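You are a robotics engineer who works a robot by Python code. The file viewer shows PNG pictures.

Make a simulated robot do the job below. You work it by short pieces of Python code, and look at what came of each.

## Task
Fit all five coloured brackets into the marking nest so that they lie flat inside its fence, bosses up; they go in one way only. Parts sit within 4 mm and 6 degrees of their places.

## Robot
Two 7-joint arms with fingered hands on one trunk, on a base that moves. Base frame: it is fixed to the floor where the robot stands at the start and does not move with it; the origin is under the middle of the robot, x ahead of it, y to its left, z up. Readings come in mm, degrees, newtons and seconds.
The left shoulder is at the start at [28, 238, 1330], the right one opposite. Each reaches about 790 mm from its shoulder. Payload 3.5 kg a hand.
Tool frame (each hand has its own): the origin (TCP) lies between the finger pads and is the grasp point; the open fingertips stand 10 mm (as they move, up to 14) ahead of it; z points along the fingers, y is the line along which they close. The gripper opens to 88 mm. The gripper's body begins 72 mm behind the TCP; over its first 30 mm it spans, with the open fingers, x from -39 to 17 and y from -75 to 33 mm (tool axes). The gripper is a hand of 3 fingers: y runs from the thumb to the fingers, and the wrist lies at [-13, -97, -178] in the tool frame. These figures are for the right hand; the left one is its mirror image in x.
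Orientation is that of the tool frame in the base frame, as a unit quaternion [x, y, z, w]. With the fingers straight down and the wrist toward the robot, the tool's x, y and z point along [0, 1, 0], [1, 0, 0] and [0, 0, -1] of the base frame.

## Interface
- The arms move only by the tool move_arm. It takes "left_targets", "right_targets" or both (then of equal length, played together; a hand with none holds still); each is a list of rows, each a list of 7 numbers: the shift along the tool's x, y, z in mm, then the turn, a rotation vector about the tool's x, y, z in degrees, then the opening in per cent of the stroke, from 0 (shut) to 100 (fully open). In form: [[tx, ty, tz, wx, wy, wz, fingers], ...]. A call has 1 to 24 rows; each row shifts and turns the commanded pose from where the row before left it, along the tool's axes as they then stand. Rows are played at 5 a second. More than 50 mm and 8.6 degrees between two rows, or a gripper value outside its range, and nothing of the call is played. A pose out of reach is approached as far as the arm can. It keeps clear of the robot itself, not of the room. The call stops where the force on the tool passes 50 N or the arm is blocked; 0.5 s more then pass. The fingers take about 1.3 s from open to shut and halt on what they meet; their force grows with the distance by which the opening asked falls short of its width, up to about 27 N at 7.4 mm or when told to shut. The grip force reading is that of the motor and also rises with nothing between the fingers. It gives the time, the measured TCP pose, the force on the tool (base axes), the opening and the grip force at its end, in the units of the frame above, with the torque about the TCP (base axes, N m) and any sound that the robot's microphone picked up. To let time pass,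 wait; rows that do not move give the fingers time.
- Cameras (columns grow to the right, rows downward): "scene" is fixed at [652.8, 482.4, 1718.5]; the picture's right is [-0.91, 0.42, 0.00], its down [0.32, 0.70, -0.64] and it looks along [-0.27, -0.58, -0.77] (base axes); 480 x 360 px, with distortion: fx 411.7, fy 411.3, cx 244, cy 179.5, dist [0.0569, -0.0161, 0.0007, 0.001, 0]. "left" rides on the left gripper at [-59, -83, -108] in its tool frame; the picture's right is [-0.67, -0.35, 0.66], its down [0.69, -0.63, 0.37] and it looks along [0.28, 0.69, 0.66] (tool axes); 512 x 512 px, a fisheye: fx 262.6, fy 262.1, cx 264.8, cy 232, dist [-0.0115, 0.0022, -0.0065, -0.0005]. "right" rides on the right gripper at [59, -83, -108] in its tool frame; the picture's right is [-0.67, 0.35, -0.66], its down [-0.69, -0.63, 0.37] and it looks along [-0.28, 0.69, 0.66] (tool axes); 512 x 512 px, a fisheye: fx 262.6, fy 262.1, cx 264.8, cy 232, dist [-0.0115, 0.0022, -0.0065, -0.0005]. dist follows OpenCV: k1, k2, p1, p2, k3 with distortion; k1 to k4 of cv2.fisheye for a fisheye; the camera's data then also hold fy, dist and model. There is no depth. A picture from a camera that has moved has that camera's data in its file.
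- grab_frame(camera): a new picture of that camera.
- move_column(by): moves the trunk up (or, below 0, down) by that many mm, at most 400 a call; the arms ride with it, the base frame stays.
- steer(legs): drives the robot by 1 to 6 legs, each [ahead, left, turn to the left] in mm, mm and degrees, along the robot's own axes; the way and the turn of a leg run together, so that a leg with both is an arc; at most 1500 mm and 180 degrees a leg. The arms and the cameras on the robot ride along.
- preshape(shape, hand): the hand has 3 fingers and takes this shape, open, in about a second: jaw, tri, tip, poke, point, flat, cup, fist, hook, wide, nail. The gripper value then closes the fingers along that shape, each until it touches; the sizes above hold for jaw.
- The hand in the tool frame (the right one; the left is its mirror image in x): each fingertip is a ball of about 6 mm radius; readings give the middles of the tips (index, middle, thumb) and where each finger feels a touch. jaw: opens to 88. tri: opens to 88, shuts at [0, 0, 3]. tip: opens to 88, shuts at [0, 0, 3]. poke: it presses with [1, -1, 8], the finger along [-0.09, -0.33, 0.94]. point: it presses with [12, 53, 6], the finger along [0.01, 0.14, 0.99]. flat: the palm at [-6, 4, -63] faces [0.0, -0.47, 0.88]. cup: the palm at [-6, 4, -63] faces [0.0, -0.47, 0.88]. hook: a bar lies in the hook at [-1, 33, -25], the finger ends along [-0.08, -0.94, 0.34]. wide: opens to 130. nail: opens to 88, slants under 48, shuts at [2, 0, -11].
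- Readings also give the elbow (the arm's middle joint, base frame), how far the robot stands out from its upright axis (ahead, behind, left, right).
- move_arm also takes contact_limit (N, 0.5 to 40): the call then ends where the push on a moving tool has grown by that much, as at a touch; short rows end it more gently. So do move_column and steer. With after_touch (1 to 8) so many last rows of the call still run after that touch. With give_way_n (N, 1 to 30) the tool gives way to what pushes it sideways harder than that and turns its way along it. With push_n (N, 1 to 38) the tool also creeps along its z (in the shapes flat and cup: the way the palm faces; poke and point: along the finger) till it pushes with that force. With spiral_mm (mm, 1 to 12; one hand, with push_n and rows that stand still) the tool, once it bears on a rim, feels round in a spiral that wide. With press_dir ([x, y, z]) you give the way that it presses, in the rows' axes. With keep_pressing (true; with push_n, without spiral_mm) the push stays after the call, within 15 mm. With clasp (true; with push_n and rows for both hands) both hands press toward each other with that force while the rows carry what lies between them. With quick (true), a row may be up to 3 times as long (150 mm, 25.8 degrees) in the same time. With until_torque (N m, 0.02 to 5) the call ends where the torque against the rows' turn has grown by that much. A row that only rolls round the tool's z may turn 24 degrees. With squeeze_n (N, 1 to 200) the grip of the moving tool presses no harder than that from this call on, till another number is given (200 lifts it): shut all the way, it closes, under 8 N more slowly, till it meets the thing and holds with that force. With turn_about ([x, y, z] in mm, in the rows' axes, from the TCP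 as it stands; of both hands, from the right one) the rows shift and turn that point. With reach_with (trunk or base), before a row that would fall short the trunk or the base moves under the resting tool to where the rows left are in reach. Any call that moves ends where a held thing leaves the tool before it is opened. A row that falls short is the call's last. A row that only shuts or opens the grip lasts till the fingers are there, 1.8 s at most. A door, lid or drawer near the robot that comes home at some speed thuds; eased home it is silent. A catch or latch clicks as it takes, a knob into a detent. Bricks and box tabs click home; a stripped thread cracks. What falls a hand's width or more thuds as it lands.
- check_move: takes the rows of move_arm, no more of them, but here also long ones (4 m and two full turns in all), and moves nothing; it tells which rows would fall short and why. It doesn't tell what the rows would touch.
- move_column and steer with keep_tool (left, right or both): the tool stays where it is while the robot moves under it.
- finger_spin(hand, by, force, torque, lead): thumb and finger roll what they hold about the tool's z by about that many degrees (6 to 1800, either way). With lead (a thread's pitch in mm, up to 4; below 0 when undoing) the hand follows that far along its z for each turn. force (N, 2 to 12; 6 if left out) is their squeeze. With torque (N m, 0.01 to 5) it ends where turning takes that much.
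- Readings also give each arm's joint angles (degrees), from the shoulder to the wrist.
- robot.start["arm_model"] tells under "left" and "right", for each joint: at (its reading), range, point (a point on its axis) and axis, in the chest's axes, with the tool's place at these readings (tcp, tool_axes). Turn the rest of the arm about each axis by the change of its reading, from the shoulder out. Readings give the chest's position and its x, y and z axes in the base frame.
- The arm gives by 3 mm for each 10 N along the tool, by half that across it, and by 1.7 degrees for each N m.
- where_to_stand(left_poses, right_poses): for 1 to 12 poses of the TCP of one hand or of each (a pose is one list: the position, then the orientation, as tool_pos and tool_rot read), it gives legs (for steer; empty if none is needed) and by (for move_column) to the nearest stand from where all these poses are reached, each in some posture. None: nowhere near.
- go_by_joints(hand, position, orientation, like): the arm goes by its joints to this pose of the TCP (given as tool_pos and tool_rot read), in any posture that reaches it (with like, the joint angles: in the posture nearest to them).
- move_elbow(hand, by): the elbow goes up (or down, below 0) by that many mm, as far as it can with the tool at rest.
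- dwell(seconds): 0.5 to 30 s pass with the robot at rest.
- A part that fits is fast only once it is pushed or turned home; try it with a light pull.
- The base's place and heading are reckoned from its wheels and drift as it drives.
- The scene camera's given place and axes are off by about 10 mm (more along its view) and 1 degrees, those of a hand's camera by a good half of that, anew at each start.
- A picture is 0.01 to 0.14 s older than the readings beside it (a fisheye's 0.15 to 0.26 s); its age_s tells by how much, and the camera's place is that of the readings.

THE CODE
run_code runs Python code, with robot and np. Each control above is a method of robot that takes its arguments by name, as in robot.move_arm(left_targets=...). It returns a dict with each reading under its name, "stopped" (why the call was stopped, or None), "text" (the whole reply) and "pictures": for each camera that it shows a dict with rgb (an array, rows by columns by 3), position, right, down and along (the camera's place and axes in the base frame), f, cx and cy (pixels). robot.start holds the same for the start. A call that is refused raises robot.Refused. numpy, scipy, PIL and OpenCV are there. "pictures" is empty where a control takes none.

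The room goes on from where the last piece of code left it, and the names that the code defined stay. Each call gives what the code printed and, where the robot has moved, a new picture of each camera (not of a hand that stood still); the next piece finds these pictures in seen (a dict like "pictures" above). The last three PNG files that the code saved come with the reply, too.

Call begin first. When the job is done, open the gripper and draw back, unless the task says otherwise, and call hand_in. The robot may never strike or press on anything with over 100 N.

Request:
begin()

```text
The code runs in /workdir/runs/start0.
clock: 0.0
left_tool_pos: [447.0, 237.6, 1178.1]
left_tool_rot: [0.707, 0.707, -0.001, 0.0]
left_ft_force: [-0.2, 0.4, 0.3]
left_moment: [-0.04, -0.01, 0.01]
left_gripper_width: 87.9
left_finger_force: 0.1
left_shape: jaw
left_fingertips: [[-5.6, 49.3, 1.8], [9.2, 49.7, 2.7], [0.0, -50.1, 1.7]]
left_joint angles: [47.5, 65.7, -32.6, 125.2, 89.2, -108.0, 93.0]
left_elbow: [200.0, 482.8, 1270.8]
right_tool_pos: [505.6, -243.9, 1182.5]
right_tool_rot: [0.708, 0.706, -0.001, -0.001]
right_ft_force: [-0.1, -0.3, 0.9]
right_moment: [-0.03, 0.03, -0.01]
right_gripper_width: 87.6
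right_finger_force: 0.1
right_shape: jaw
right_fingertips: [[5.2, 48.8, 2.0], [-8.6, 49.8, 2.6], [-0.2, -49.5, 0.9]]
right_joint angles: [42.6, 39.4, -11.5, 110.9, 84.5, -130.7, 80.8]
right_elbow: [238.9, -397.7, 1180.1]
trunk travel left (down, up): [-397.0, 57.0]
robot x, y, heading: [-0.9, 1.9, -0.0]
stands out: [568.0, 230.0, 553.0, 473.0]
chest position: [-23.0, 0.6, 1322.8]
chest axes: [[0.9999, 0.0, -0.0121], [0.0, 1.0, -0.0002], [0.0121, 0.0002, 0.9999]]
at 0 s; pictures: scene, right, left
```

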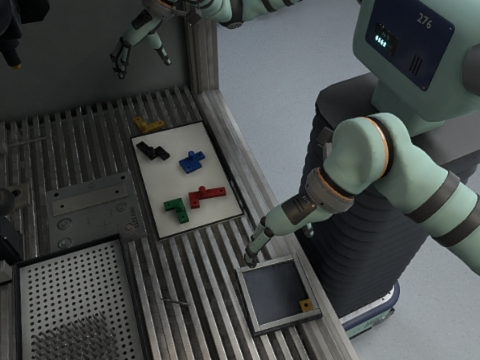

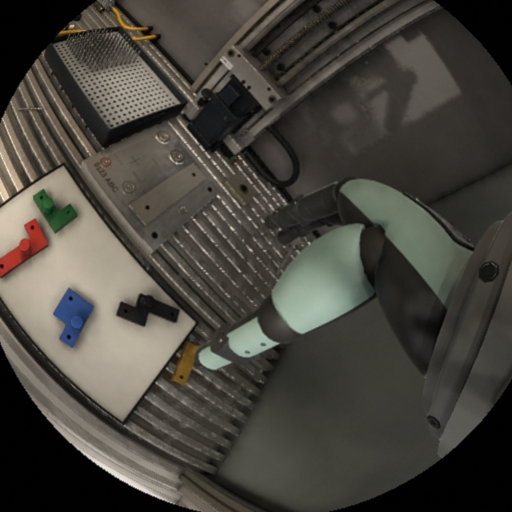

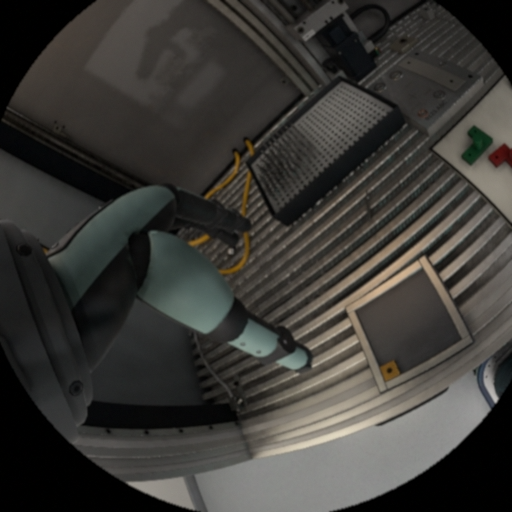

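```python
import cv2, numpy as np
from PIL import Image
print(robot.start.keys())
P=robot.start['pictures']
for k,v in P.items():
    print(k,{a:(b if a!='rgb' else b.shape) for a,b in v.items()})
def up(img,box,s,name,gain=1.0):
    x0,y0,x1,y1=box
    c=img[y0:y1,x0:x1].astype(np.float32)
    c=cv2.resize(c,None,fx=s,fy=s,interpolation=cv2.INTER_CUBIC)
    c=np.clip(255*(np.clip(c,0,255)/255)**(1/gain),0,255).astype(np.uint8)
    Image.fromarray(c).save(name)
up(P['scene']['rgb'],(110,100,340,350),4,'a.png',1.4)
up(P['right']['rgb'],(0,160,240,430),4,'b.png',1.4)
up(P['left']['rgb'],(330,240,490,400),5,'c.png',1.4)
print(robot.start['arm_model'])
```

```text
dict_keys(['stopped', 'text', 'clock', 'left_tool_pos', 'left_tool_rot', 'left_ft_force', 'left_moment', 'left_gripper_width', 'left_finger_force', 'left_shape', 'left_fingertips', 'left_joint angles', 'left_elbow', 'right_tool_pos', 'right_tool_rot', 'right_ft_force', 'right_moment', 'right_gripper_width', 'right_finger_force', 'right_shape', 'right_fingertips', 'right_joint angles', 'right_elbow', 'trunk travel left (down, up)', 'robot x, y, heading', 'stands out', 'chest position', 'chest axes', 'pictures', 'arm_model'])
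scene {'position': array([ 652.8,  482.4, 1718.5]), 'right': array([-0.9066,  0.422 ,  0.    ]), 'down': array([ 0.3245,  0.6972, -0.6393]), 'along': array([-0.2698, -0.5796, -0.769 ]), 'f': 411.7, 'cx': 244.0, 'cy': 179.5, 'fy': 411.3, 'dist': array([ 0.0569, -0.0161,  0.0007,  0.001 ,  0.    ]), 'model': 'radial', 'age_s': 0.024, 'rgb': (360, 480, 3)}
right {'position': array([ 419.6, -185.7, 1292.8]), 'right': array([ 0.3483, -0.67  ,  0.6556]), 'down': array([-0.6298, -0.6852, -0.3657]), 'along': array([ 0.6942, -0.2856, -0.6607]), 'f': 262.6, 'cx': 264.8, 'cy': 232.0, 'fy': 262.1, 'dist': array([-0.0115,  0.0022, -0.0065, -0.0005]), 'model': 'fisheye', 'age_s': 0.242, 'rgb': (512, 512, 3)}
left {'position': array([ 364.2,  176.9, 1285.6]), 'right': array([-0.3486, -0.6713, -0.6542]), 'down': array([-0.6314,  0.684 , -0.3654]), 'along': array([ 0.6926,  0.2857, -0.6623]), 'f': 262.6, 'cx': 264.8, 'cy': 232.0, 'fy': 262.1, 'dist': array([-0.0115,  0.0022, -0.0065, -0.0005]), 'model': 'fisheye', 'age_s': 0.241, 'rgb': (512, 512, 3)}
{'left': {'at': [47.55, 65.69, -32.62, 125.2, 89.23, -108.01, 93.02], 'range': [[-66.0, 170.0], [-23.0, 147.0], [-147.0, 147.0], [2.0, 144.0], [-164.0, 164.0], [-164.0, 164.0], [-172.0, 172.0]], 'point': [[37.1, 172.7, 1.2], [51.8, 238.2, 7.4], [96.0, 314.8, -11.0], [224.2, 480.7, -47.6], [289.1, 415.3, -20.6], [371.8, 249.8, 38.8], [405.4, 249.8, -4.7]], 'axis': [[0.0006, -0.9553, -0.2957], [0.6735, -0.2182, 0.7063], [-0.4893, -0.8478, 0.2047], [0.1036, -0.2895, -0.9515], [-0.4255, 0.8518, -0.3055], [-0.99, 0.0447, -0.1336], [-0.612, -0.0005, 0.7909]], 'slides': [False, False, False, False, False, False, False], 'tcp': [470.9, 237.2, -137.8], 'tool_axes': [[-0.0009, 1.0, 0.0], [0.9999, 0.0009, 0.0128], [0.0128, 0.0, -0.9999]]}, 'right': {'at':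 [42.6, 39.44, -11.51, 110.93, 84.47, -130.69, 80.82], 'range': [[-66.0, 170.0], [-23.0, 147.0], [-147.0, 147.0], [2.0, 144.0], [-164.0, 164.0], [-164.0, 164.0], [-172.0, 172.0]], 'point': [[37.1, -173.3, 1.1], [50.6, -239.1, 6.2], [107.3, -290.0, -42.4], [261.9, -398.4, -140.5], [332.2, -361.1, -86.9], [428.6, -257.3, 46.2], [462.3, -257.4, 2.7]], 'axis': [[-0.0006, -0.9554, 0.2953], [-0.7347, -0.1999, -0.6483], [0.6276, -0.5629, -0.5378], [-0.1056, -0.7459, 0.6576], [0.4962, 0.5335, 0.6849], [0.9821, -0.139, 0.1269], [0.6115, -0.0003, -0.7912]], 'slides': [False, False, False, False, False, False, False], 'tcp': [527.7, -244.7, -130.4], 'tool_axes': [[0.0009, 1.0, 0.0002], [0.9999, -0.0009, 0.0122], [0.0122, 0.0002, -0.9999]]}}
at 0 s; pictures: a.png, b.png, c.png
```

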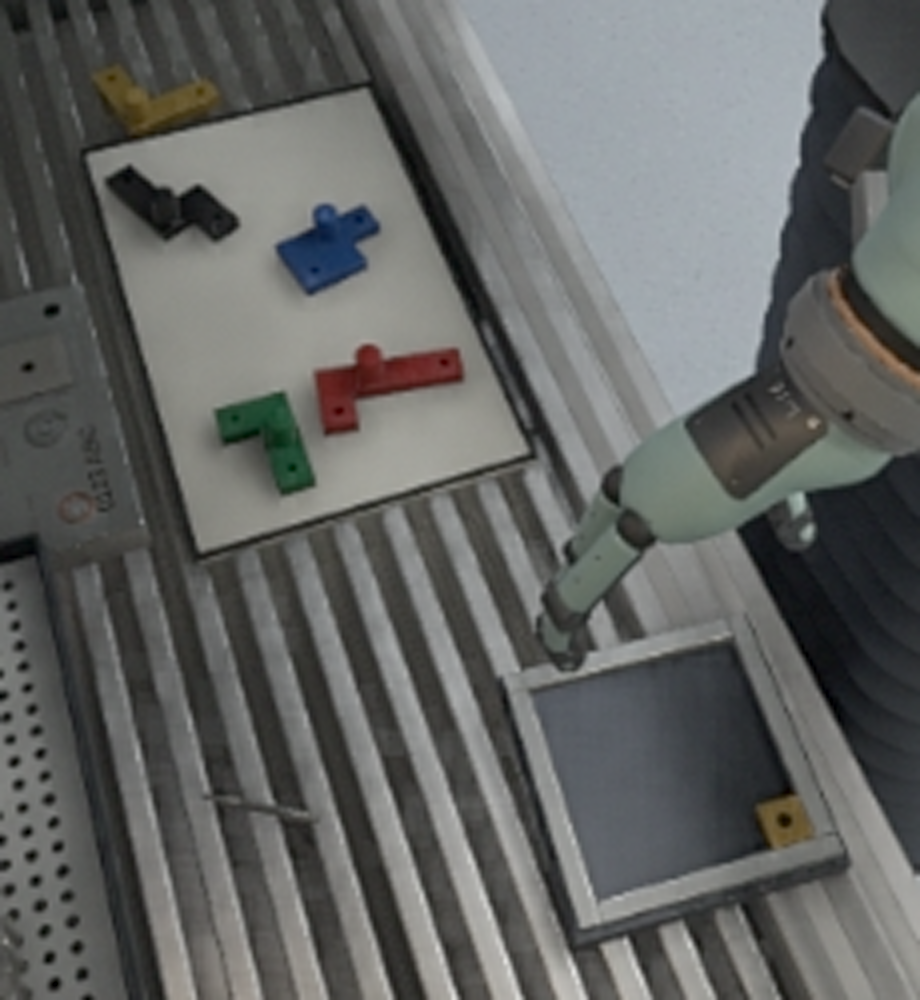

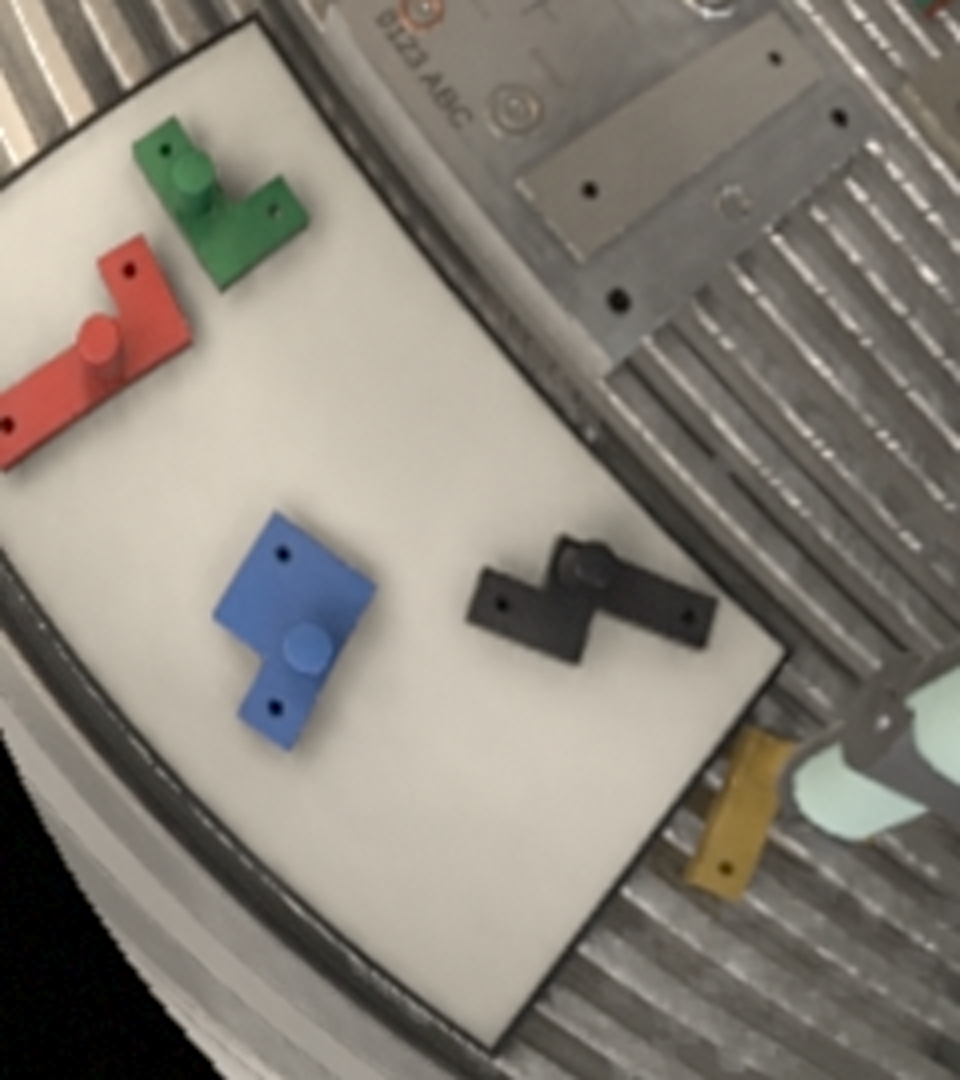

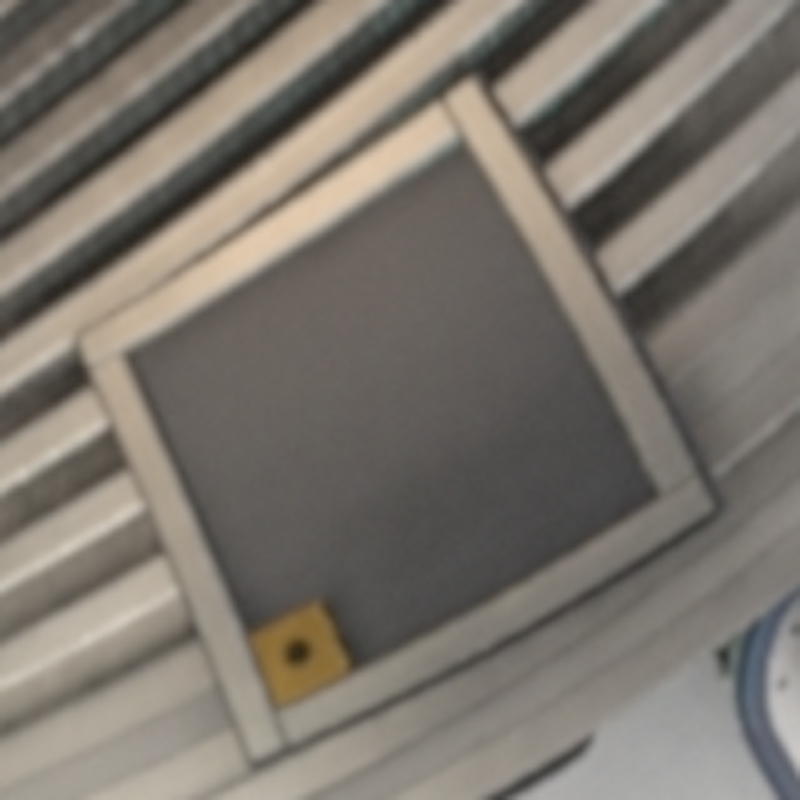

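```python
from scipy.spatial.transform import Rotation as Rot
from scipy.optimize import least_squares
def camR(c): 
    M=np.array([c['right'],c['down'],c['along']],float).T
    U,_,Vt=np.linalg.svd(M); return U@Vt
def Kof(c): return np.array([[c['f'],0,c['cx']],[0,c['fy'],c['cy']],[0,0,1.]])
def proj_cam(c,X):
    X=np.atleast_2d(X)
    if c['model']=='fisheye':
        r=np.hypot(X[:,0],X[:,1]); th=np.arctan2(r,X[:,2]); k=c['dist']
        td=th*(1+k[0]*th**2+k[1]*th**4+k[2]*th**6+k[3]*th**8)
        s=td/np.maximum(r,1e-9)
        return np.c_[c['cx']+c['f']*X[:,0]*s,c['cy']+c['fy']*X[:,1]*s]
    x=X[:,0]/X[:,2];y=X[:,1]/X[:,2];r2=x*x+y*y;k1,k2,p1,p2,k3=c['dist']
    g=1+k1*r2+k2*r2**2+k3*r2**3
    xd=x*g+2*p1*x*y+p2*(r2+2*x*x); yd=y*g+p1*(r2+2*y*y)+2*p2*x*y
    return np.c_[c['cx']+c['f']*xd,c['cy']+c['fy']*yd]
def proj(c,W):
    return proj_cam(c,(np.atleast_2d(W)-c['position'])@camR(c))
def ray_cam(c,uv):
    uv=np.atleast_2d(np.array(uv,float))
    if c['model']=='fisheye':
        x=(uv[:,0]-c['cx'])/c['f'];y=(uv[:,1]-c['cy'])/c['fy'];td=np.hypot(x,y);th=td.copy();k=c['dist']
        for _ in range(30): th=td/(1+k[0]*th**2+k[1]*th**4+k[2]*th**6+k[3]*th**8)
        s=np.sin(th)/np.maximum(td,1e-9)
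        return np.c_[x*s,y*s,np.cos(th)]
    p=cv2.undistortPoints(uv.reshape(-1,1,2),Kof(c),c['dist']).reshape(-1,2)
    d=np.c_[p,np.ones(len(p))]; return d/np.linalg.norm(d,axis=1)[:,None]
def ray(c,uv): return ray_cam(c,uv)@camR(c).T
def onz(c,uv,z):
    d=ray(c,uv); t=(z-c['position'][2])/d[:,2]; return c['position']+d*t[:,None]
def tri(obs):
    A=np.zeros((3,3));b=np.zeros(3)
    for c,uv in obs:
        d=ray(c,uv)[0];M=np.eye(3)-np.outer(d,d);A+=M;b+=M@c['position']
    X=np.linalg.solve(A,b)
    return X,[np.round(proj(c,X)[0]-uv,1) for c,uv in obs]
def ortho(c,box,z,s,gain=1.3,grid=None):
    # picture: up = +x, left = +y
    x0,x1,y0,y1=box
    xs=x1-(np.arange(int((x1-x0)*s))+.5)/s; ys=y1-(np.arange(int((y1-y0)*s))+.5)/s
    Y,X=np.meshgrid(ys,xs)
    uv=proj(c,np.c_[X.ravel(),Y.ravel(),np.full(X.size,z)]).astype(np.float32)
    im=cv2.remap(c['rgb'],uv[:,0].reshape(X.shape),uv[:,1].reshape(X.shape),cv2.INTER_CUBIC)
    im=(255*(im/255.)**(1/gain)).astype(np.uint8)
    if grid:
        for x in np.arange(np.ceil(x0/grid)*grid,x1,grid):
            r=int((x1-x)*s); cv2.line(im,(0,r),(12,r),(255,255,0),1); cv2.putText(im,str(int(x)),(14,r+4),0,0.4,(255,255,0),1)
        for y in np.arange(np.ceil(y0/grid)*grid,y1,grid):
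            r=int((y1-y)*s); cv2.line(im,(r,0),(r,12),(255,255,0),1); cv2.putText(im,str(int(y)),(r-12,24),0,0.4,(255,255,0),1)
    return im
def save(im,n): Image.fromarray(im).save(n)
S=P['scene'];Rr=P['right'];L=P['left']
sc=lambda x,y:(110+x/4-.375,100+y/4-.375)
rc=lambda x,y:(0+x/4-.375,160+y/4-.375)
lc=lambda x,y:(330+x/5-.4,240+y/5-.4)
np.set_printoptions(precision=2,suppress=True)
for n,a,b in [('green1',(292,467),(166,149)),('green2',(235,417),(274,210)),('red1',(339,411),(129,270)),('red2',(444,362),(7,425)),('blue1',(315,270),(283,553)),('blue2',(359,218),(275,708)),('yel',(203,95),(726,868)),('black',(219,220),(502,604))]:
    print(n,tri([(S,sc(*a)),(Rr,rc(*b))]))
print('key',tri([(S,sc(785,821)),(L,lc(297,652))]))
for a,b in [((503,677),(478,75)),((750,618),(718,505)),((580,930),(78,338)),((845,850),(252,765))]:
    print(tri([(S,sc(*a)),(L,lc(*b))]))
```

```text
green1 (array([536.99, -39.51, 962.58]), [array([ 9.5, -0. ]), array([13.2, -5.9])])
green2 (array([554.22, -83.28, 962.45]), [array([9.8, 0.7]), array([14.3, -6.2])])
red1 (array([500.18, -64.32, 965.42]), [array([ 9. , -0.6]), array([13.2, -6.8])])
red2 (array([434.84, -71.41, 971.68]), [array([ 7.8, -1.7]), array([11.4, -7.5])])
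blue1 (array([ 476.51, -162.59,  973.55]), [array([ 9.1, -0.3]), array([14.7, -8.9])])
blue2 (array([ 439.32, -186.46,  982.27]), [array([ 8.5, -1. ]), array([ 13.8, -10.2])])
yel (array([ 488.26, -336.04,  966.97]), [array([9.8, 2.2]), array([16.3, -9.3])])
black (array([ 514.47, -226.23,  967.05]), [array([9.9, 1.4]), array([16.2, -8.6])])
key (array([399.15, 252.1 , 966.59]), [array([8.8, 1. ]), array([  0.8, -13.3])])
(array([489.22, 126.27, 944.03]), [array([7.7, 5.1]), array([  2.1, -14.1])])
(array([362.09, 153.31, 967.56]), [array([7.8, 1.6]), array([  0.7, -14.4])])
(array([507.8 , 257.58, 953.44]), [array([9.5, 3.6]), array([  1.6, -13. ])])
(array([381.26, 275.25, 969.82]), [array([8.9, 0.2]), array([  0.6, -13. ])])
at 0 s; pictures: none, as the robot has not moved
```

```python
save(ortho(S,(300,900,-500,500),960,1.2,1.5,50),'a.png')
save(ortho(Rr,(300,900,-500,500),960,1.2,1.3,50),'b.png')
save(ortho(L,(300,900,-500,500),960,1.2,1.3,50),'c.png')
```

```text
at 0 s; pictures: a.png, b.png, c.png
```

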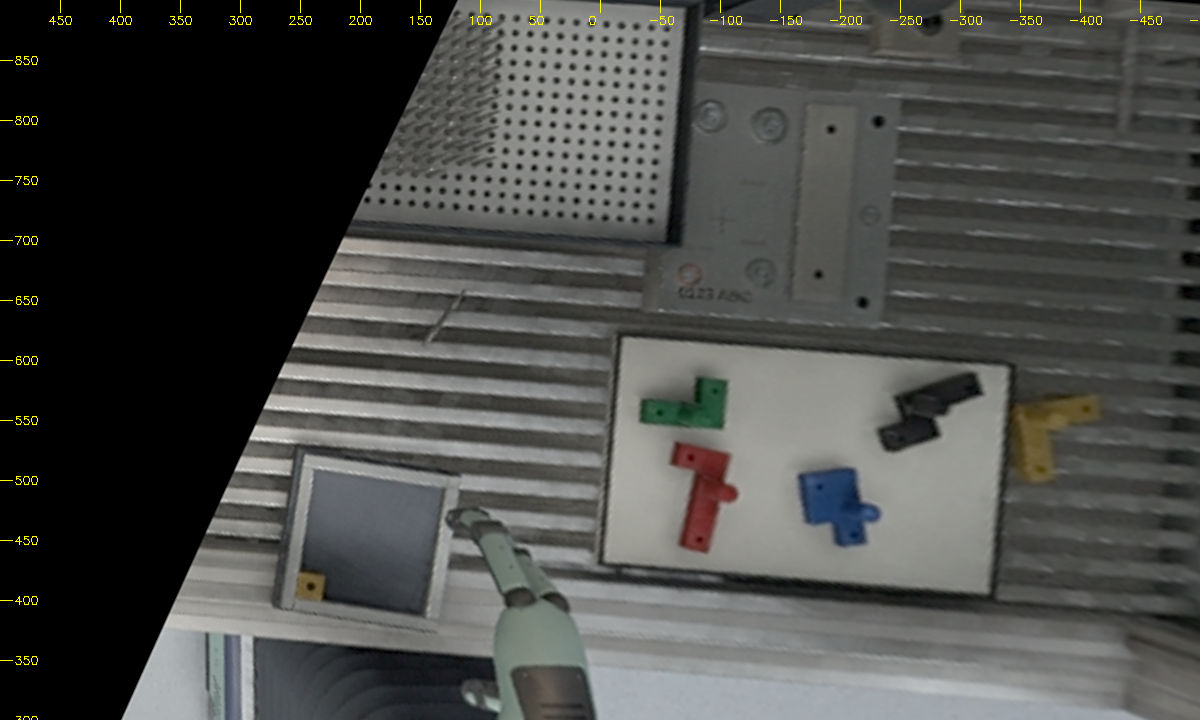

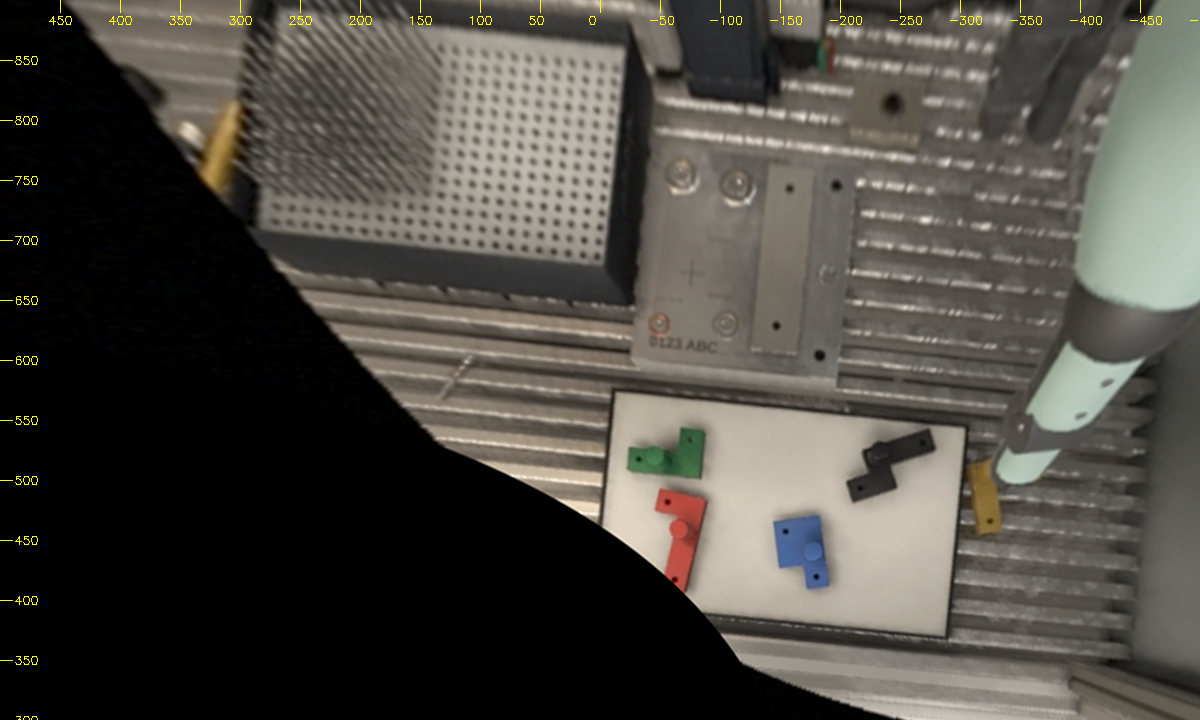

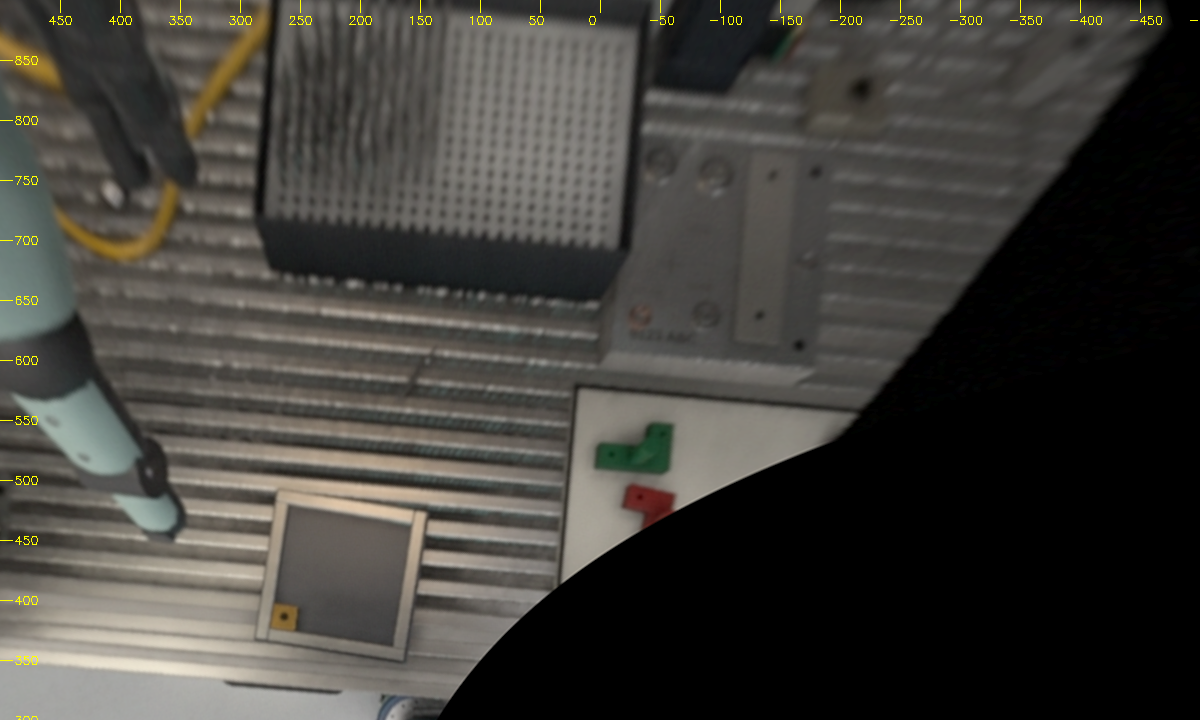

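```python
state={'r':robot.start}
def upd(r):
    state['r']=r; return r
def pose(h,r=None):
    r=r or state['r']; return np.array(r[h+'_tool_pos'],float),Rot.from_quat(r[h+'_tool_rot']).as_matrix()
Rdown=np.array([[0,1,0],[1,0,0],[0,0,-1.]]).T
def Rz(a): return Rot.from_euler('z',a,degrees=True).as_matrix()
def Ry(a): return Rot.from_euler('y',a,degrees=True).as_matrix()
def Rx(a): return Rot.from_euler('x',a,degrees=True).as_matrix()
def Rt(yaw,pitch=0,roll=0): return Rz(yaw)@Ry(pitch)@Rx(roll)@Rdown
def mkrows(p0,R0,p1,R1,g,step=30,astep=6,n=None):
    rv=Rot.from_matrix(R0.T@R1).as_rotvec()
    d=np.array(p1,float)-p0
    if n is None: n=max(1,int(np.ceil(max(np.linalg.norm(d)/step,np.degrees(np.linalg.norm(rv))/astep))))
    rows=[];R=R0.copy()
    for i in range(n):
        rows.append(list(R.T@d/n)+list(np.degrees(rv)/n)+[g])
        R=R@Rot.from_rotvec(rv/n).as_matrix()
    return [[float(x) for x in r] for r in rows]
grip={'left':100,'right':100}
def brief(h,r=None):
    r=r or state['r'];p,R=pose(h,r)
    e=Rot.from_matrix(R@Rdown.T).as_euler('ZYX',degrees=True)
    print(h,'t',r['clock'],'pos',p,'ypr',e,'F',r[h+'_ft_force'],'M',r[h+'_moment'],'w',r[h+'_gripper_width'],'gf',r[h+'_finger_force'],'stop',r['stopped'])
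def goto(h,p1,R1=None,g=None,step=30,astep=6,still=0,quiet=False,**kw):
    p0,R0=pose(h)
    if R1 is None:R1=R0
    if g is None:g=grip[h]
    grip[h]=g
    rows=mkrows(p0,R0,p1,R1,g,step,astep)+[[0,0,0,0,0,0,g]]*still
    while rows:
        r=upd(robot.move_arm(**{h+'_targets':rows[:24]},**kw)); rows=rows[24:]
        if r['stopped']: break
    if not quiet or r['stopped']: brief(h)
    return r
def chk(h,p1,R1):
    p0,R0=pose(h)
    rows=mkrows(p0,R0,p1,R1,grip[h],40,8)
    if len(rows)>24: rows=mkrows(p0,R0,p1,R1,grip[h],n=24)
    return robot.check_move(**{h+'_targets':rows})['text']
views=[]
def snap(h,tag=''):
    upd(robot.dwell(seconds=0.5))
    r=robot.grab_frame(camera=h)
    c=dict(r['pictures'][h]); c['tp'],c['tR']=pose(h); c['h']=h;c['tag']=tag; c['tips']=state['r'][h+'_fingertips']
    views.append(c); return c
r=robot.grab_frame(camera='right'); print(r.keys()); print(r['text'])
snap('right');snap('left')
print(state['r']['text'])
print(chk('right',[520,-200,1100],Rt(0)))
print(chk('right',[520,-200,1100],Rt(0,20)))
print(chk('right',[520,-200,1100],Rt(0,-20)))
for y in (-90,-60,-30,30,60,90,120): print(y,chk('right',[500,-150,1100],Rt(y)))
```

```text
dict_keys(['stopped', 'text', 'taken', 'pictures'])
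taken
clock: 1.0
left_tool_pos: [446.9, 237.4, 1178.6]
left_tool_rot: [0.707, 0.707, -0.001, 0.0]
left_ft_force: [0.0, -0.5, 0.1]
left_mean force: [0.27, 0.14, 0.25]
left_moment: [-0.02, 0.0, -0.02]
left_gripper_width: 87.9
left_finger_force: 0.1
left_shape: jaw
left_fingertips: [[-5.6, 49.3, 1.8], [9.2, 49.7, 2.7], [0.0, -50.1, 1.7]]
left_joint angles: [47.7, 65.7, -32.7, 125.2, 89.4, -108.1, 93.1]
left_elbow: [201.1, 480.2, 1271.8]
right_tool_pos: [505.6, -244.2, 1183.0]
right_tool_rot: [0.708, 0.706, -0.001, -0.002]
right_ft_force: [-0.1, 0.2, 0.8]
right_mean force: [-0.35, -0.14, 0.1]
right_moment: [0.03, 0.01, 0.01]
right_gripper_width: 87.6
right_finger_force: 0.1
right_shape: jaw
right_fingertips: [[5.2, 48.8, 2.0], [-8.6, 49.8, 2.6], [-0.2, -49.5, 0.9]]
right_joint angles: [42.7, 39.5, -11.5, 110.9, 84.7, -130.8, 80.9]
right_elbow: [238.9, -397.7, 1180.1]
trunk travel left (down, up): [-397.0, 57.0]
robot x, y, heading: [-0.9, 1.9, -0.0]
stands out: [568.0, 230.0, 553.0, 474.0]
chest position: [-23.1, 0.6, 1322.8]
chest axes: [[0.9999, 0.0, -0.0121], [0.0, 1.0, -0.0002], [0.0121, 0.0002, 0.9999]]
every row is in reach
right fingertips at the last pose, as now bent (base frame): [[567.0, -195.0, 1101.0], [568.0, -209.0, 1100.0], [468.0, -200.0, 1102.0]]
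every row is in reach
right fingertips at the last pose, as now bent (base frame): [[563.0, -195.0, 1084.0], [564.0, -209.0, 1083.0], [470.0, -200.0, 1119.0]]
every row is in reach
right fingertips at the last pose, as now bent (base frame): [[564.0, -195.0, 1118.0], [566.0, -209.0, 1117.0], [471.0, -200.0, 1085.0]]
-90 every row is in reach
right fingertips at the last pose, as now bent (base frame): [[503.0, -199.0, 1101.0], [489.0, -200.0, 1100.0], [498.0, -100.0, 1102.0]]
-60 every row is in reach
right fingertips at the last pose, as now bent (base frame): [[527.0, -190.0, 1101.0], [515.0, -198.0, 1100.0], [473.0, -107.0, 1102.0]]
-30 every row is in reach
right fingertips at the last pose, as now bent (base frame): [[543.0, -170.0, 1101.0], [537.0, -183.0, 1100.0], [454.0, -125.0, 1101.0]]
30 every row is in reach
right fingertips at the last pose, as now bent (base frame): [[537.0, -121.0, 1101.0], [545.0, -133.0, 1100.0], [454.0, -175.0, 1101.0]]
60 every row is in reach
right fingertips at the last pose, as now bent (base frame): [[518.0, -105.0, 1100.0], [530.0, -112.0, 1100.0], [473.0, -194.0, 1102.0]]
90 every row is in reach
right fingertips at the last pose, as now bent (base frame): [[493.0, -102.0, 1101.0], [507.0, -100.0, 1100.0], [498.0, -201.0, 1102.0]]
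120 every row is in reach
right fingertips at the last pose, as now bent (base frame): [[469.0, -110.0, 1100.0], [480.0, -102.0, 1099.0], [523.0, -193.0, 1102.0]]
at 1 s; pictures: scene
```

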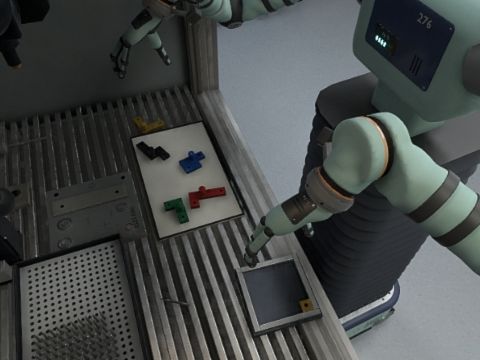

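```python
goto('right',[480,-170,1100],Rt(0)); c1=snap('right')
goto('right',[520,-100,1080],Rt(0,20)); c2=snap('right')
goto('right',[450,-60,1080],Rt(20,10)); c3=snap('right')
save(np.hstack([c1['rgb'],c2['rgb'],c3['rgb']]),'a.png')
print(state['r']['text'])
```

```text
right t 3.0 pos [ 477.8 -168.8 1104.5] ypr [-0.16  0.24  0.08] F [0.4, -0.3, -0.7] M [0.0, 0.01, 0.03] w 87.7 gf 0.1 stop None
right t 4.8 pos [ 521.4 -101.3 1077.7] ypr [ 0.37 19.71 -0.27] F [0.4, 0.5, -0.7] M [-0.02, -0.03, 0.03] w 87.7 gf 0.0 stop None
right t 6.6 pos [ 447.6  -61.3 1081.3] ypr [20.04  9.97  0.03] F [0.5, 0.5, -0.4] M [0.0, -0.01, 0.03] w 87.7 gf 0.1 stop None
clock: 7.1
left_tool_pos: [447.8, 238.5, 1177.2]
left_tool_rot: [0.707, 0.707, -0.001, 0.0]
left_ft_force: [0.5, 0.5, 0.1]
left_mean force: [0.25, 0.44, -0.09]
left_moment: [0.0, 0.0, -0.02]
left_gripper_width: 87.9
left_finger_force: 0.1
left_shape: jaw
left_fingertips: [[-5.6, 49.3, 1.8], [9.2, 49.7, 2.7], [0.0, -50.1, 1.7]]
left_joint angles: [47.6, 65.7, -32.7, 125.2, 89.3, -108.0, 93.1]
left_elbow: [202.5, 479.8, 1273.1]
right_tool_pos: [448.1, -61.3, 1081.2]
right_tool_rot: [0.571, 0.816, -0.07, -0.05]
right_ft_force: [-0.1, -0.7, 0.2]
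right_mean force: [-0.02, 0.62, -0.09]
right_moment: [0.01, -0.01, -0.01]
right_gripper_width: 87.7
right_finger_force: 0.0
right_shape: jaw
right_fingertips: [[5.2, 48.8, 2.0], [-8.6, 49.8, 2.6], [-0.2, -49.5, 0.9]]
right_joint angles: [42.5, 19.9, -31.6, 107.6, 76.6, -128.0, 78.5]
right_elbow: [245.8, -297.4, 1128.3]
trunk travel left (down, up): [-397.0, 57.0]
robot x, y, heading: [-0.9, 1.9, -0.0]
stands out: [519.0, 230.0, 554.0, 366.0]
chest position: [-24.4, 1.0, 1323.7]
chest axes: [[0.9999, 0.0, -0.012], [0.0, 1.0, -0.0008], [0.012, 0.0008, 0.9999]]
at 7 s; pictures: scene, right, a.png
```

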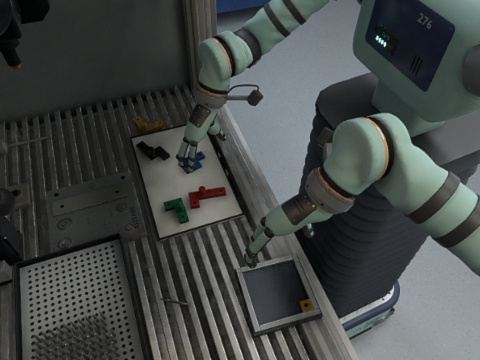

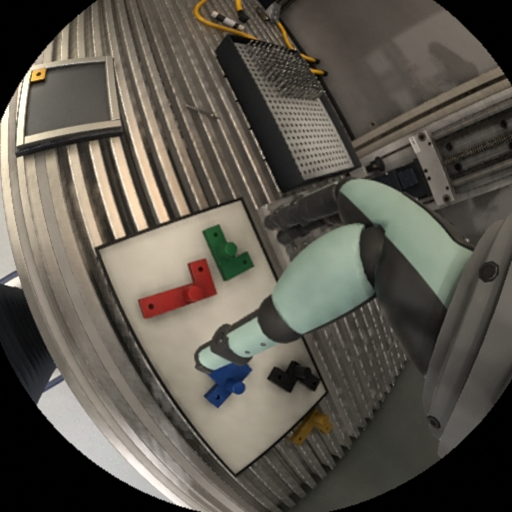

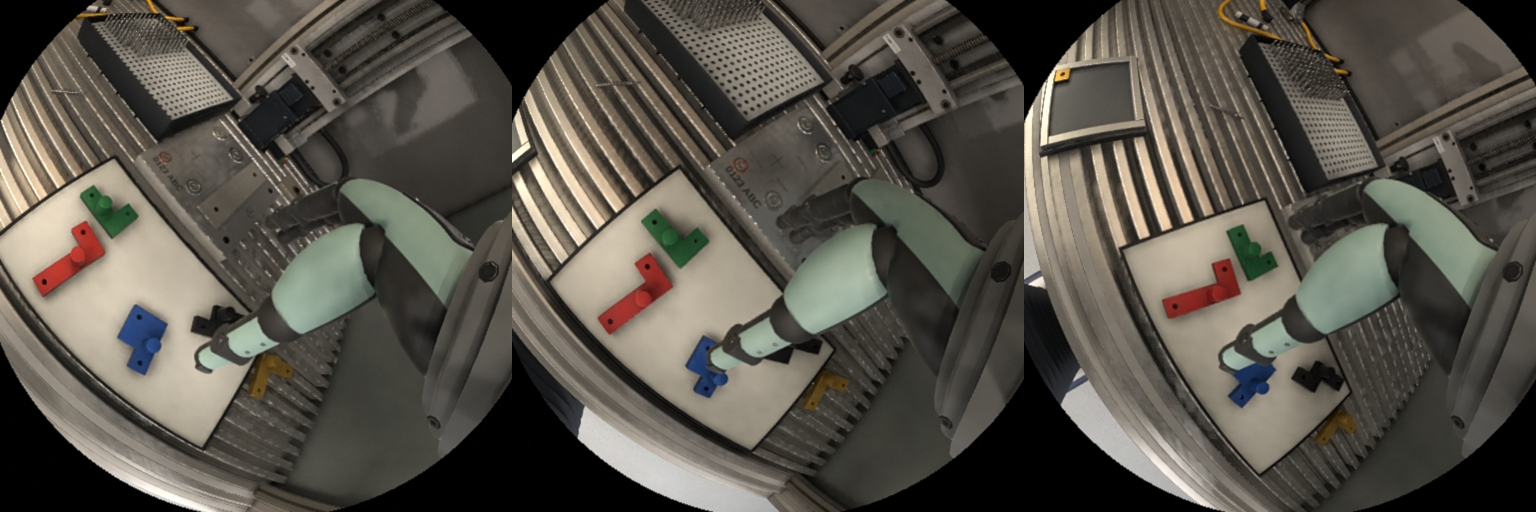

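```python
goto('right',[500,-60,1070],Rt(55,10)); c4=snap('right')
goto('right',[500,-200,1070],Rt(40,15)); c5=snap('right')
goto('right',[520,-290,1080],Rt(0,15)); c6=snap('right')
goto('right',[500,-250,1080],Rt(-35,10)); c7=snap('right')
goto('right',[500,-130,1070],Rt(-35,10)); c8=snap('right')
goto('right',[480,20,1080],Rt(10,15)); c9=snap('right')
save(np.vstack([np.hstack([c4['rgb'],c5['rgb'],c6['rgb']]),np.hstack([c7['rgb'],c8['rgb'],c9['rgb']])]),'a.png')
print(state['r']['text'])
```

```text
right t 8.6 pos [ 501.3  -60.4 1068.6] ypr [55.07 10.16  0.17] F [-0.4, -0.2, -0.3] M [-0.04, 0.01, 0.01] w 87.7 gf 0.1 stop None
right t 11.0 pos [ 498.3 -200.4 1070.4] ypr [39.96 15.18 -0.11] F [-0.5, -0.6, 0.1] M [0.03, 0.01, -0.03] w 87.7 gf 0.1 stop None
right t 13.4 pos [ 520.7 -288.8 1079.2] ypr [ 0.22 15.19  0.44] F [0.2, 0.0, -0.2] M [-0.01, 0.02, 0.02] w 87.7 gf 0.0 stop None
right t 15.6 pos [ 500.  -248.8 1080.4] ypr [-35.18   9.49  -0.12] F [-0.8, 0.3, 0.5] M [-0.02, 0.0, 0.0] w 87.7 gf 0.1 stop None
right t 17.9 pos [ 499.1 -131.5 1069.3] ypr [-35.12  10.21   0.  ] F [-0.3, 0.9, 0.3] M [0.0, -0.01, -0.04] w 87.7 gf 0.0 stop None
right t 20.3 pos [ 481.3   21.6 1080.9] ypr [10.23 15.    0.04] F [0.1, 0.0, 0.2] M [-0.01, 0.0, 0.0] w 87.7 gf 0.1 stop None
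clock: 20.8
left_tool_pos: [447.7, 238.1, 1176.6]
left_tool_rot: [0.707, 0.707, -0.001, 0.0]
left_ft_force: [-0.2, 0.7, 0.1]
left_mean force: [0.4, 0.0, -0.31]
left_moment: [0.0, 0.03, 0.03]
left_gripper_width: 87.9
left_finger_force: 0.2
left_shape: jaw
left_fingertips: [[-5.6, 49.3, 1.8], [9.2, 49.7, 2.7], [0.0, -50.1, 1.7]]
left_joint angles: [47.6, 65.7, -32.7, 125.2, 89.3, -108.1, 93.1]
left_elbow: [200.4, 480.2, 1271.3]
right_tool_pos: [481.3, 21.2, 1081.0]
right_tool_rot: [0.636, 0.761, -0.098, -0.084]
right_ft_force: [0.3, -0.1, 0.1]
right_mean force: [0.33, -0.32, -0.11]
right_moment: [0.0, 0.0, 0.0]
right_gripper_width: 87.7
right_finger_force: 0.0
right_shape: jaw
right_fingertips: [[5.2, 48.8, 2.0], [-8.6, 49.8, 2.6], [-0.2, -49.5, 0.9]]
right_joint angles: [58.3, 12.2, -42.1, 85.7, 76.6, -122.5, 91.2]
right_elbow: [294.8, -233.9, 1185.0]
trunk travel left (down, up): [-397.0, 57.0]
robot x, y, heading: [-0.9, 1.9, -0.0]
stands out: [553.0, 230.0, 554.0, 309.0]
chest position: [-23.6, 1.6, 1323.3]
chest axes: [[0.9999, 0.0, -0.0123], [0.0, 1.0, -0.0012], [0.0123, 0.0012, 0.9999]]
at 21 s; pictures: scene, right, a.png
```

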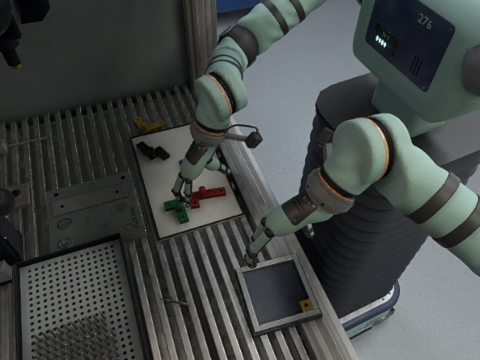

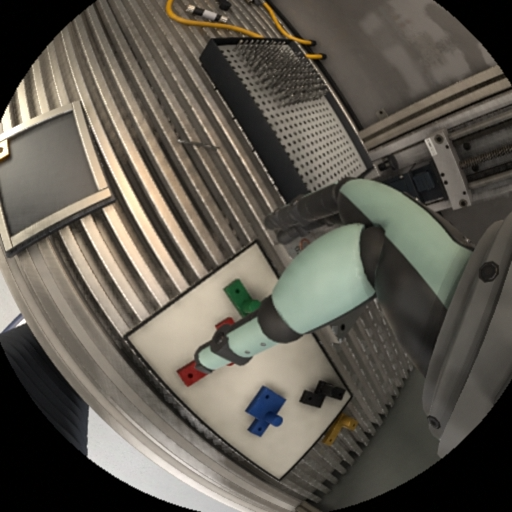

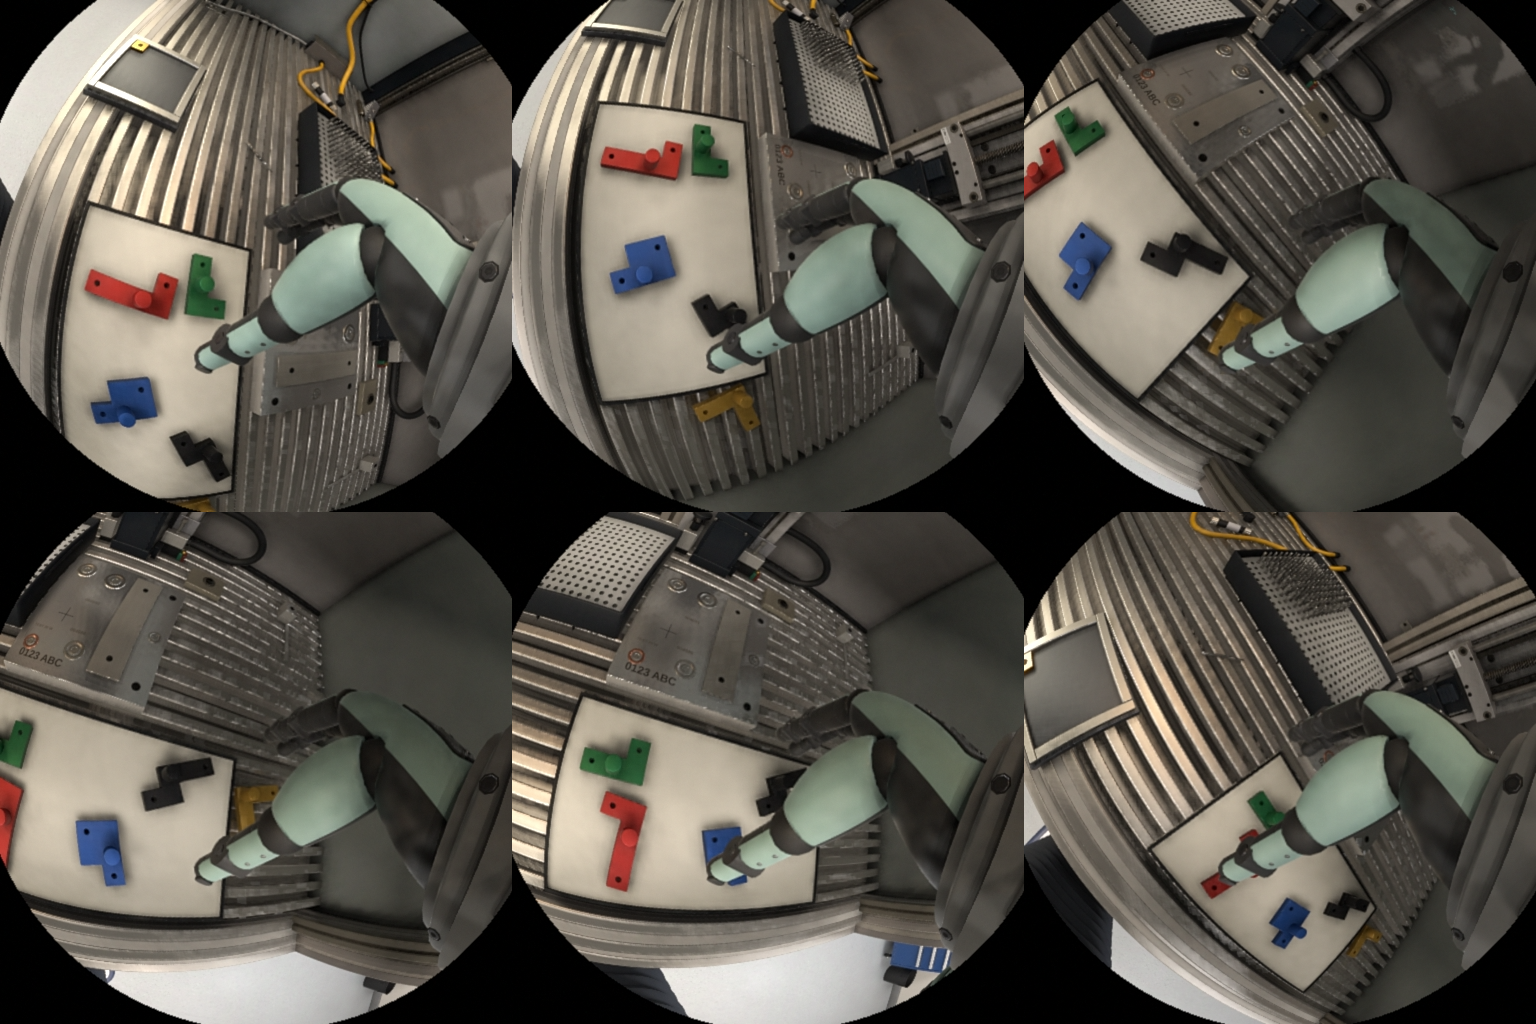

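```python
from scipy import ndimage as ndi
def holes(c,pts,rad=4):
    # refine dark blob centres near pts
    g=c['rgb'].astype(np.float32).max(2)
    out=[]
    for (u,v) in pts:
        for it in range(3):
            ui,vi=int(round(u)),int(round(v))
            w=g[vi-rad:vi+rad+1,ui-rad:ui+rad+1]
            yy,xx=np.mgrid[vi-rad:vi+rad+1,ui-rad:ui+rad+1]
            m=np.hypot(xx-u,yy-v)<=rad
            bg=np.median(w[m&(np.hypot(xx-u,yy-v)>rad-1.3)]); mn=w[m].min()
            ww=np.clip((bg-0.3*(bg-mn))-w,0,None)*m
            if ww.sum()<=0: break
            u=(ww*xx).sum()/ww.sum(); v=(ww*yy).sum()/ww.sum()
        out.append((u,v))
    return np.array(out)
c0=views[0]
man={
 'c0':(c0,{'g1':(41,197),'g2':(68,212),'r1':(32,227),'b1':(70.5,298),'b2':(68.5,337),'k1':(125,311),'k2':(171.5,313.5),'y1':(181,377),'p1':(154.5,235),'p2':(147,207),'p3':(193.5,174),'p4':(209.5,189)}),
 'c1':(c1,{'g1':(91,194),'g2':(128,214),'r1':(82,232),'r2':(44,282),'b1':(138,315),'b2':(139,363),'k1':(201,324),'p1':(226,240),'p2':(216,210),'y1':(259,389)}),
 'c2':(c2,{'g1':(656-512,220),'g2':(698-512,240),'r1':(649-512,265),'r2':(610-512,321),'b2':(706-512,389)}),
 'c3':(c3,{'g1':(1237-1024,235),'g2':(1269-1024,262),'r1':(1223-1024,269),'r2':(1174-1024,306),'b2':(1240-1024,397),'key':(1062-1024,74)}),
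 'c4':(c4,{'g1':(201,264),'g2':(218,306),'r1':(167,282),'r2':(96,280),'b1':(140,389),'b2':(101,413),'k1':(182,441),'p2':(292,370),'key':(140,45)}),
 'c5':(c5,{'g1':(702-512,133),'g2':(720-512,169),'r1':(674-512,150),'r2':(611-512,156),'b1':(658-512,247),'b2':(622-512,280),'k1':(705-512,305),'p1':(791-512,256),'y1':(704-512,410),'y2':(753-512,422)}),
 'c6':(c6,{'g1':(1064-1024,117),'g2':(1095-1024,131),'r1':(1049-1024,150),'b1':(1082-1024,236),'b2':(1076-1024,285),'k1':(1153-1024,255),'k2':(1215-1024,264),'p1':(1202-1024,158),'p2':(1195-1024,124),'p3':(1261-1024,93),'p4':(1280-1024,111)}),
 'c7':(c7,{'g2':(20,730-512),'b1':(86,831-512),'b2':(114,876-512),'k1':(153,800-512),'k2':(205,768-512),'p1':(136,686-512),'p2':(109,658-512),'p3':(146,590-512),'p4':(173,598-512)}),
 'c8':(c8,{'g1':(592-512,759-512),'g2':(637-512,748-512),'r1':(613-512,805-512),'r2':(619-512,879-512),'b1':(712-512,838-512),'p1':(747-512,707-512),'p2':(721-512,679-512),'p3':(738-512,612-512),'p4':(764-512,621-512)}),
 'c9':(c9,{'g1':(1261-1024,802-512),'r2':(1214-1024,887-512),'b1':(1290-1024,908-512),'b2':(1282-1024,939-512)}),
}
obs=[]
tiles=[]
for n,(c,d) in man.items():
    ref=holes(c,list(d.values()))
    for k,uv,u0 in zip(d,ref,d.values()):
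        obs.append((c,k,uv))
        if np.linalg.norm(uv-u0)>1.5: print(n,k,uv,u0)
# nominal mount
def mount(c): return c['tR'].T@(c['position']-c['tp']), c['tR'].T@camR(c)
for c in (c0,c1,c4,c7): print(mount(c))
```

```text
c1 b1 [138.81 316.78] (138, 315)
c1 k1 [202.69 326.46] (201, 324)
c2 g1 [142.09 221.73] (144, 220)
c2 g2 [183.42 240.47] (186, 240)
c2 r1 [134.94 266.13] (137, 265)
c3 g1 [215.3  234.36] (213, 235)
c3 b2 [217.61 397.1 ] (216, 397)
c4 g2 [215.97 308.44] (218, 306)
c4 r1 [165.96 285.08] (167, 282)
c4 r2 [ 96.84 282.71] (96, 280)
c4 k1 [182.87 443.48] (182, 441)
c5 g2 [207.79 166.26] (208, 169)
c5 r1 [160.41 149.57] (162, 150)
c5 k1 [192.71 306.54] (193, 305)
c5 y1 [192.8  412.02] (192, 410)
c5 y2 [238.62 422.04] (241, 422)
c6 g1 [ 38.67 115.05] (40, 117)
c6 g2 [ 69.15 129.88] (71, 131)
c6 k2 [192.11 262.03] (191, 264)
c6 p3 [237.1   91.38] (237, 93)
c7 g2 [ 19.74 219.97] (20, 218)
c8 g2 [126.59 238.29] (125, 236)
c8 b1 [202.32 327.5 ] (200, 326)
c8 p4 [248.33 108.6 ] (252, 109)
c9 b2 [259.36 428.79] (258, 427)
(array([  58.21,  -86.43, -109.95]), array([[-0.67, -0.69, -0.28],
       [ 0.35, -0.63,  0.7 ],
       [-0.66,  0.37,  0.66]]))
(array([  56.61,  -85.41, -106.86]), array([[-0.67, -0.69, -0.28],
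       [ 0.35, -0.63,  0.7 ],
       [-0.66,  0.37,  0.66]]))
(array([  61.72,  -83.59, -107.71]), array([[-0.67, -0.68, -0.29],
       [ 0.35, -0.63,  0.69],
       [-0.65,  0.37,  0.66]]))
(array([  57.8 ,  -83.71, -107.38]), array([[-0.67, -0.69, -0.28],
       [ 0.35, -0.63,  0.69],
       [-0.66,  0.36,  0.66]]))
at 21 s; pictures: none, as the robot has not moved
```

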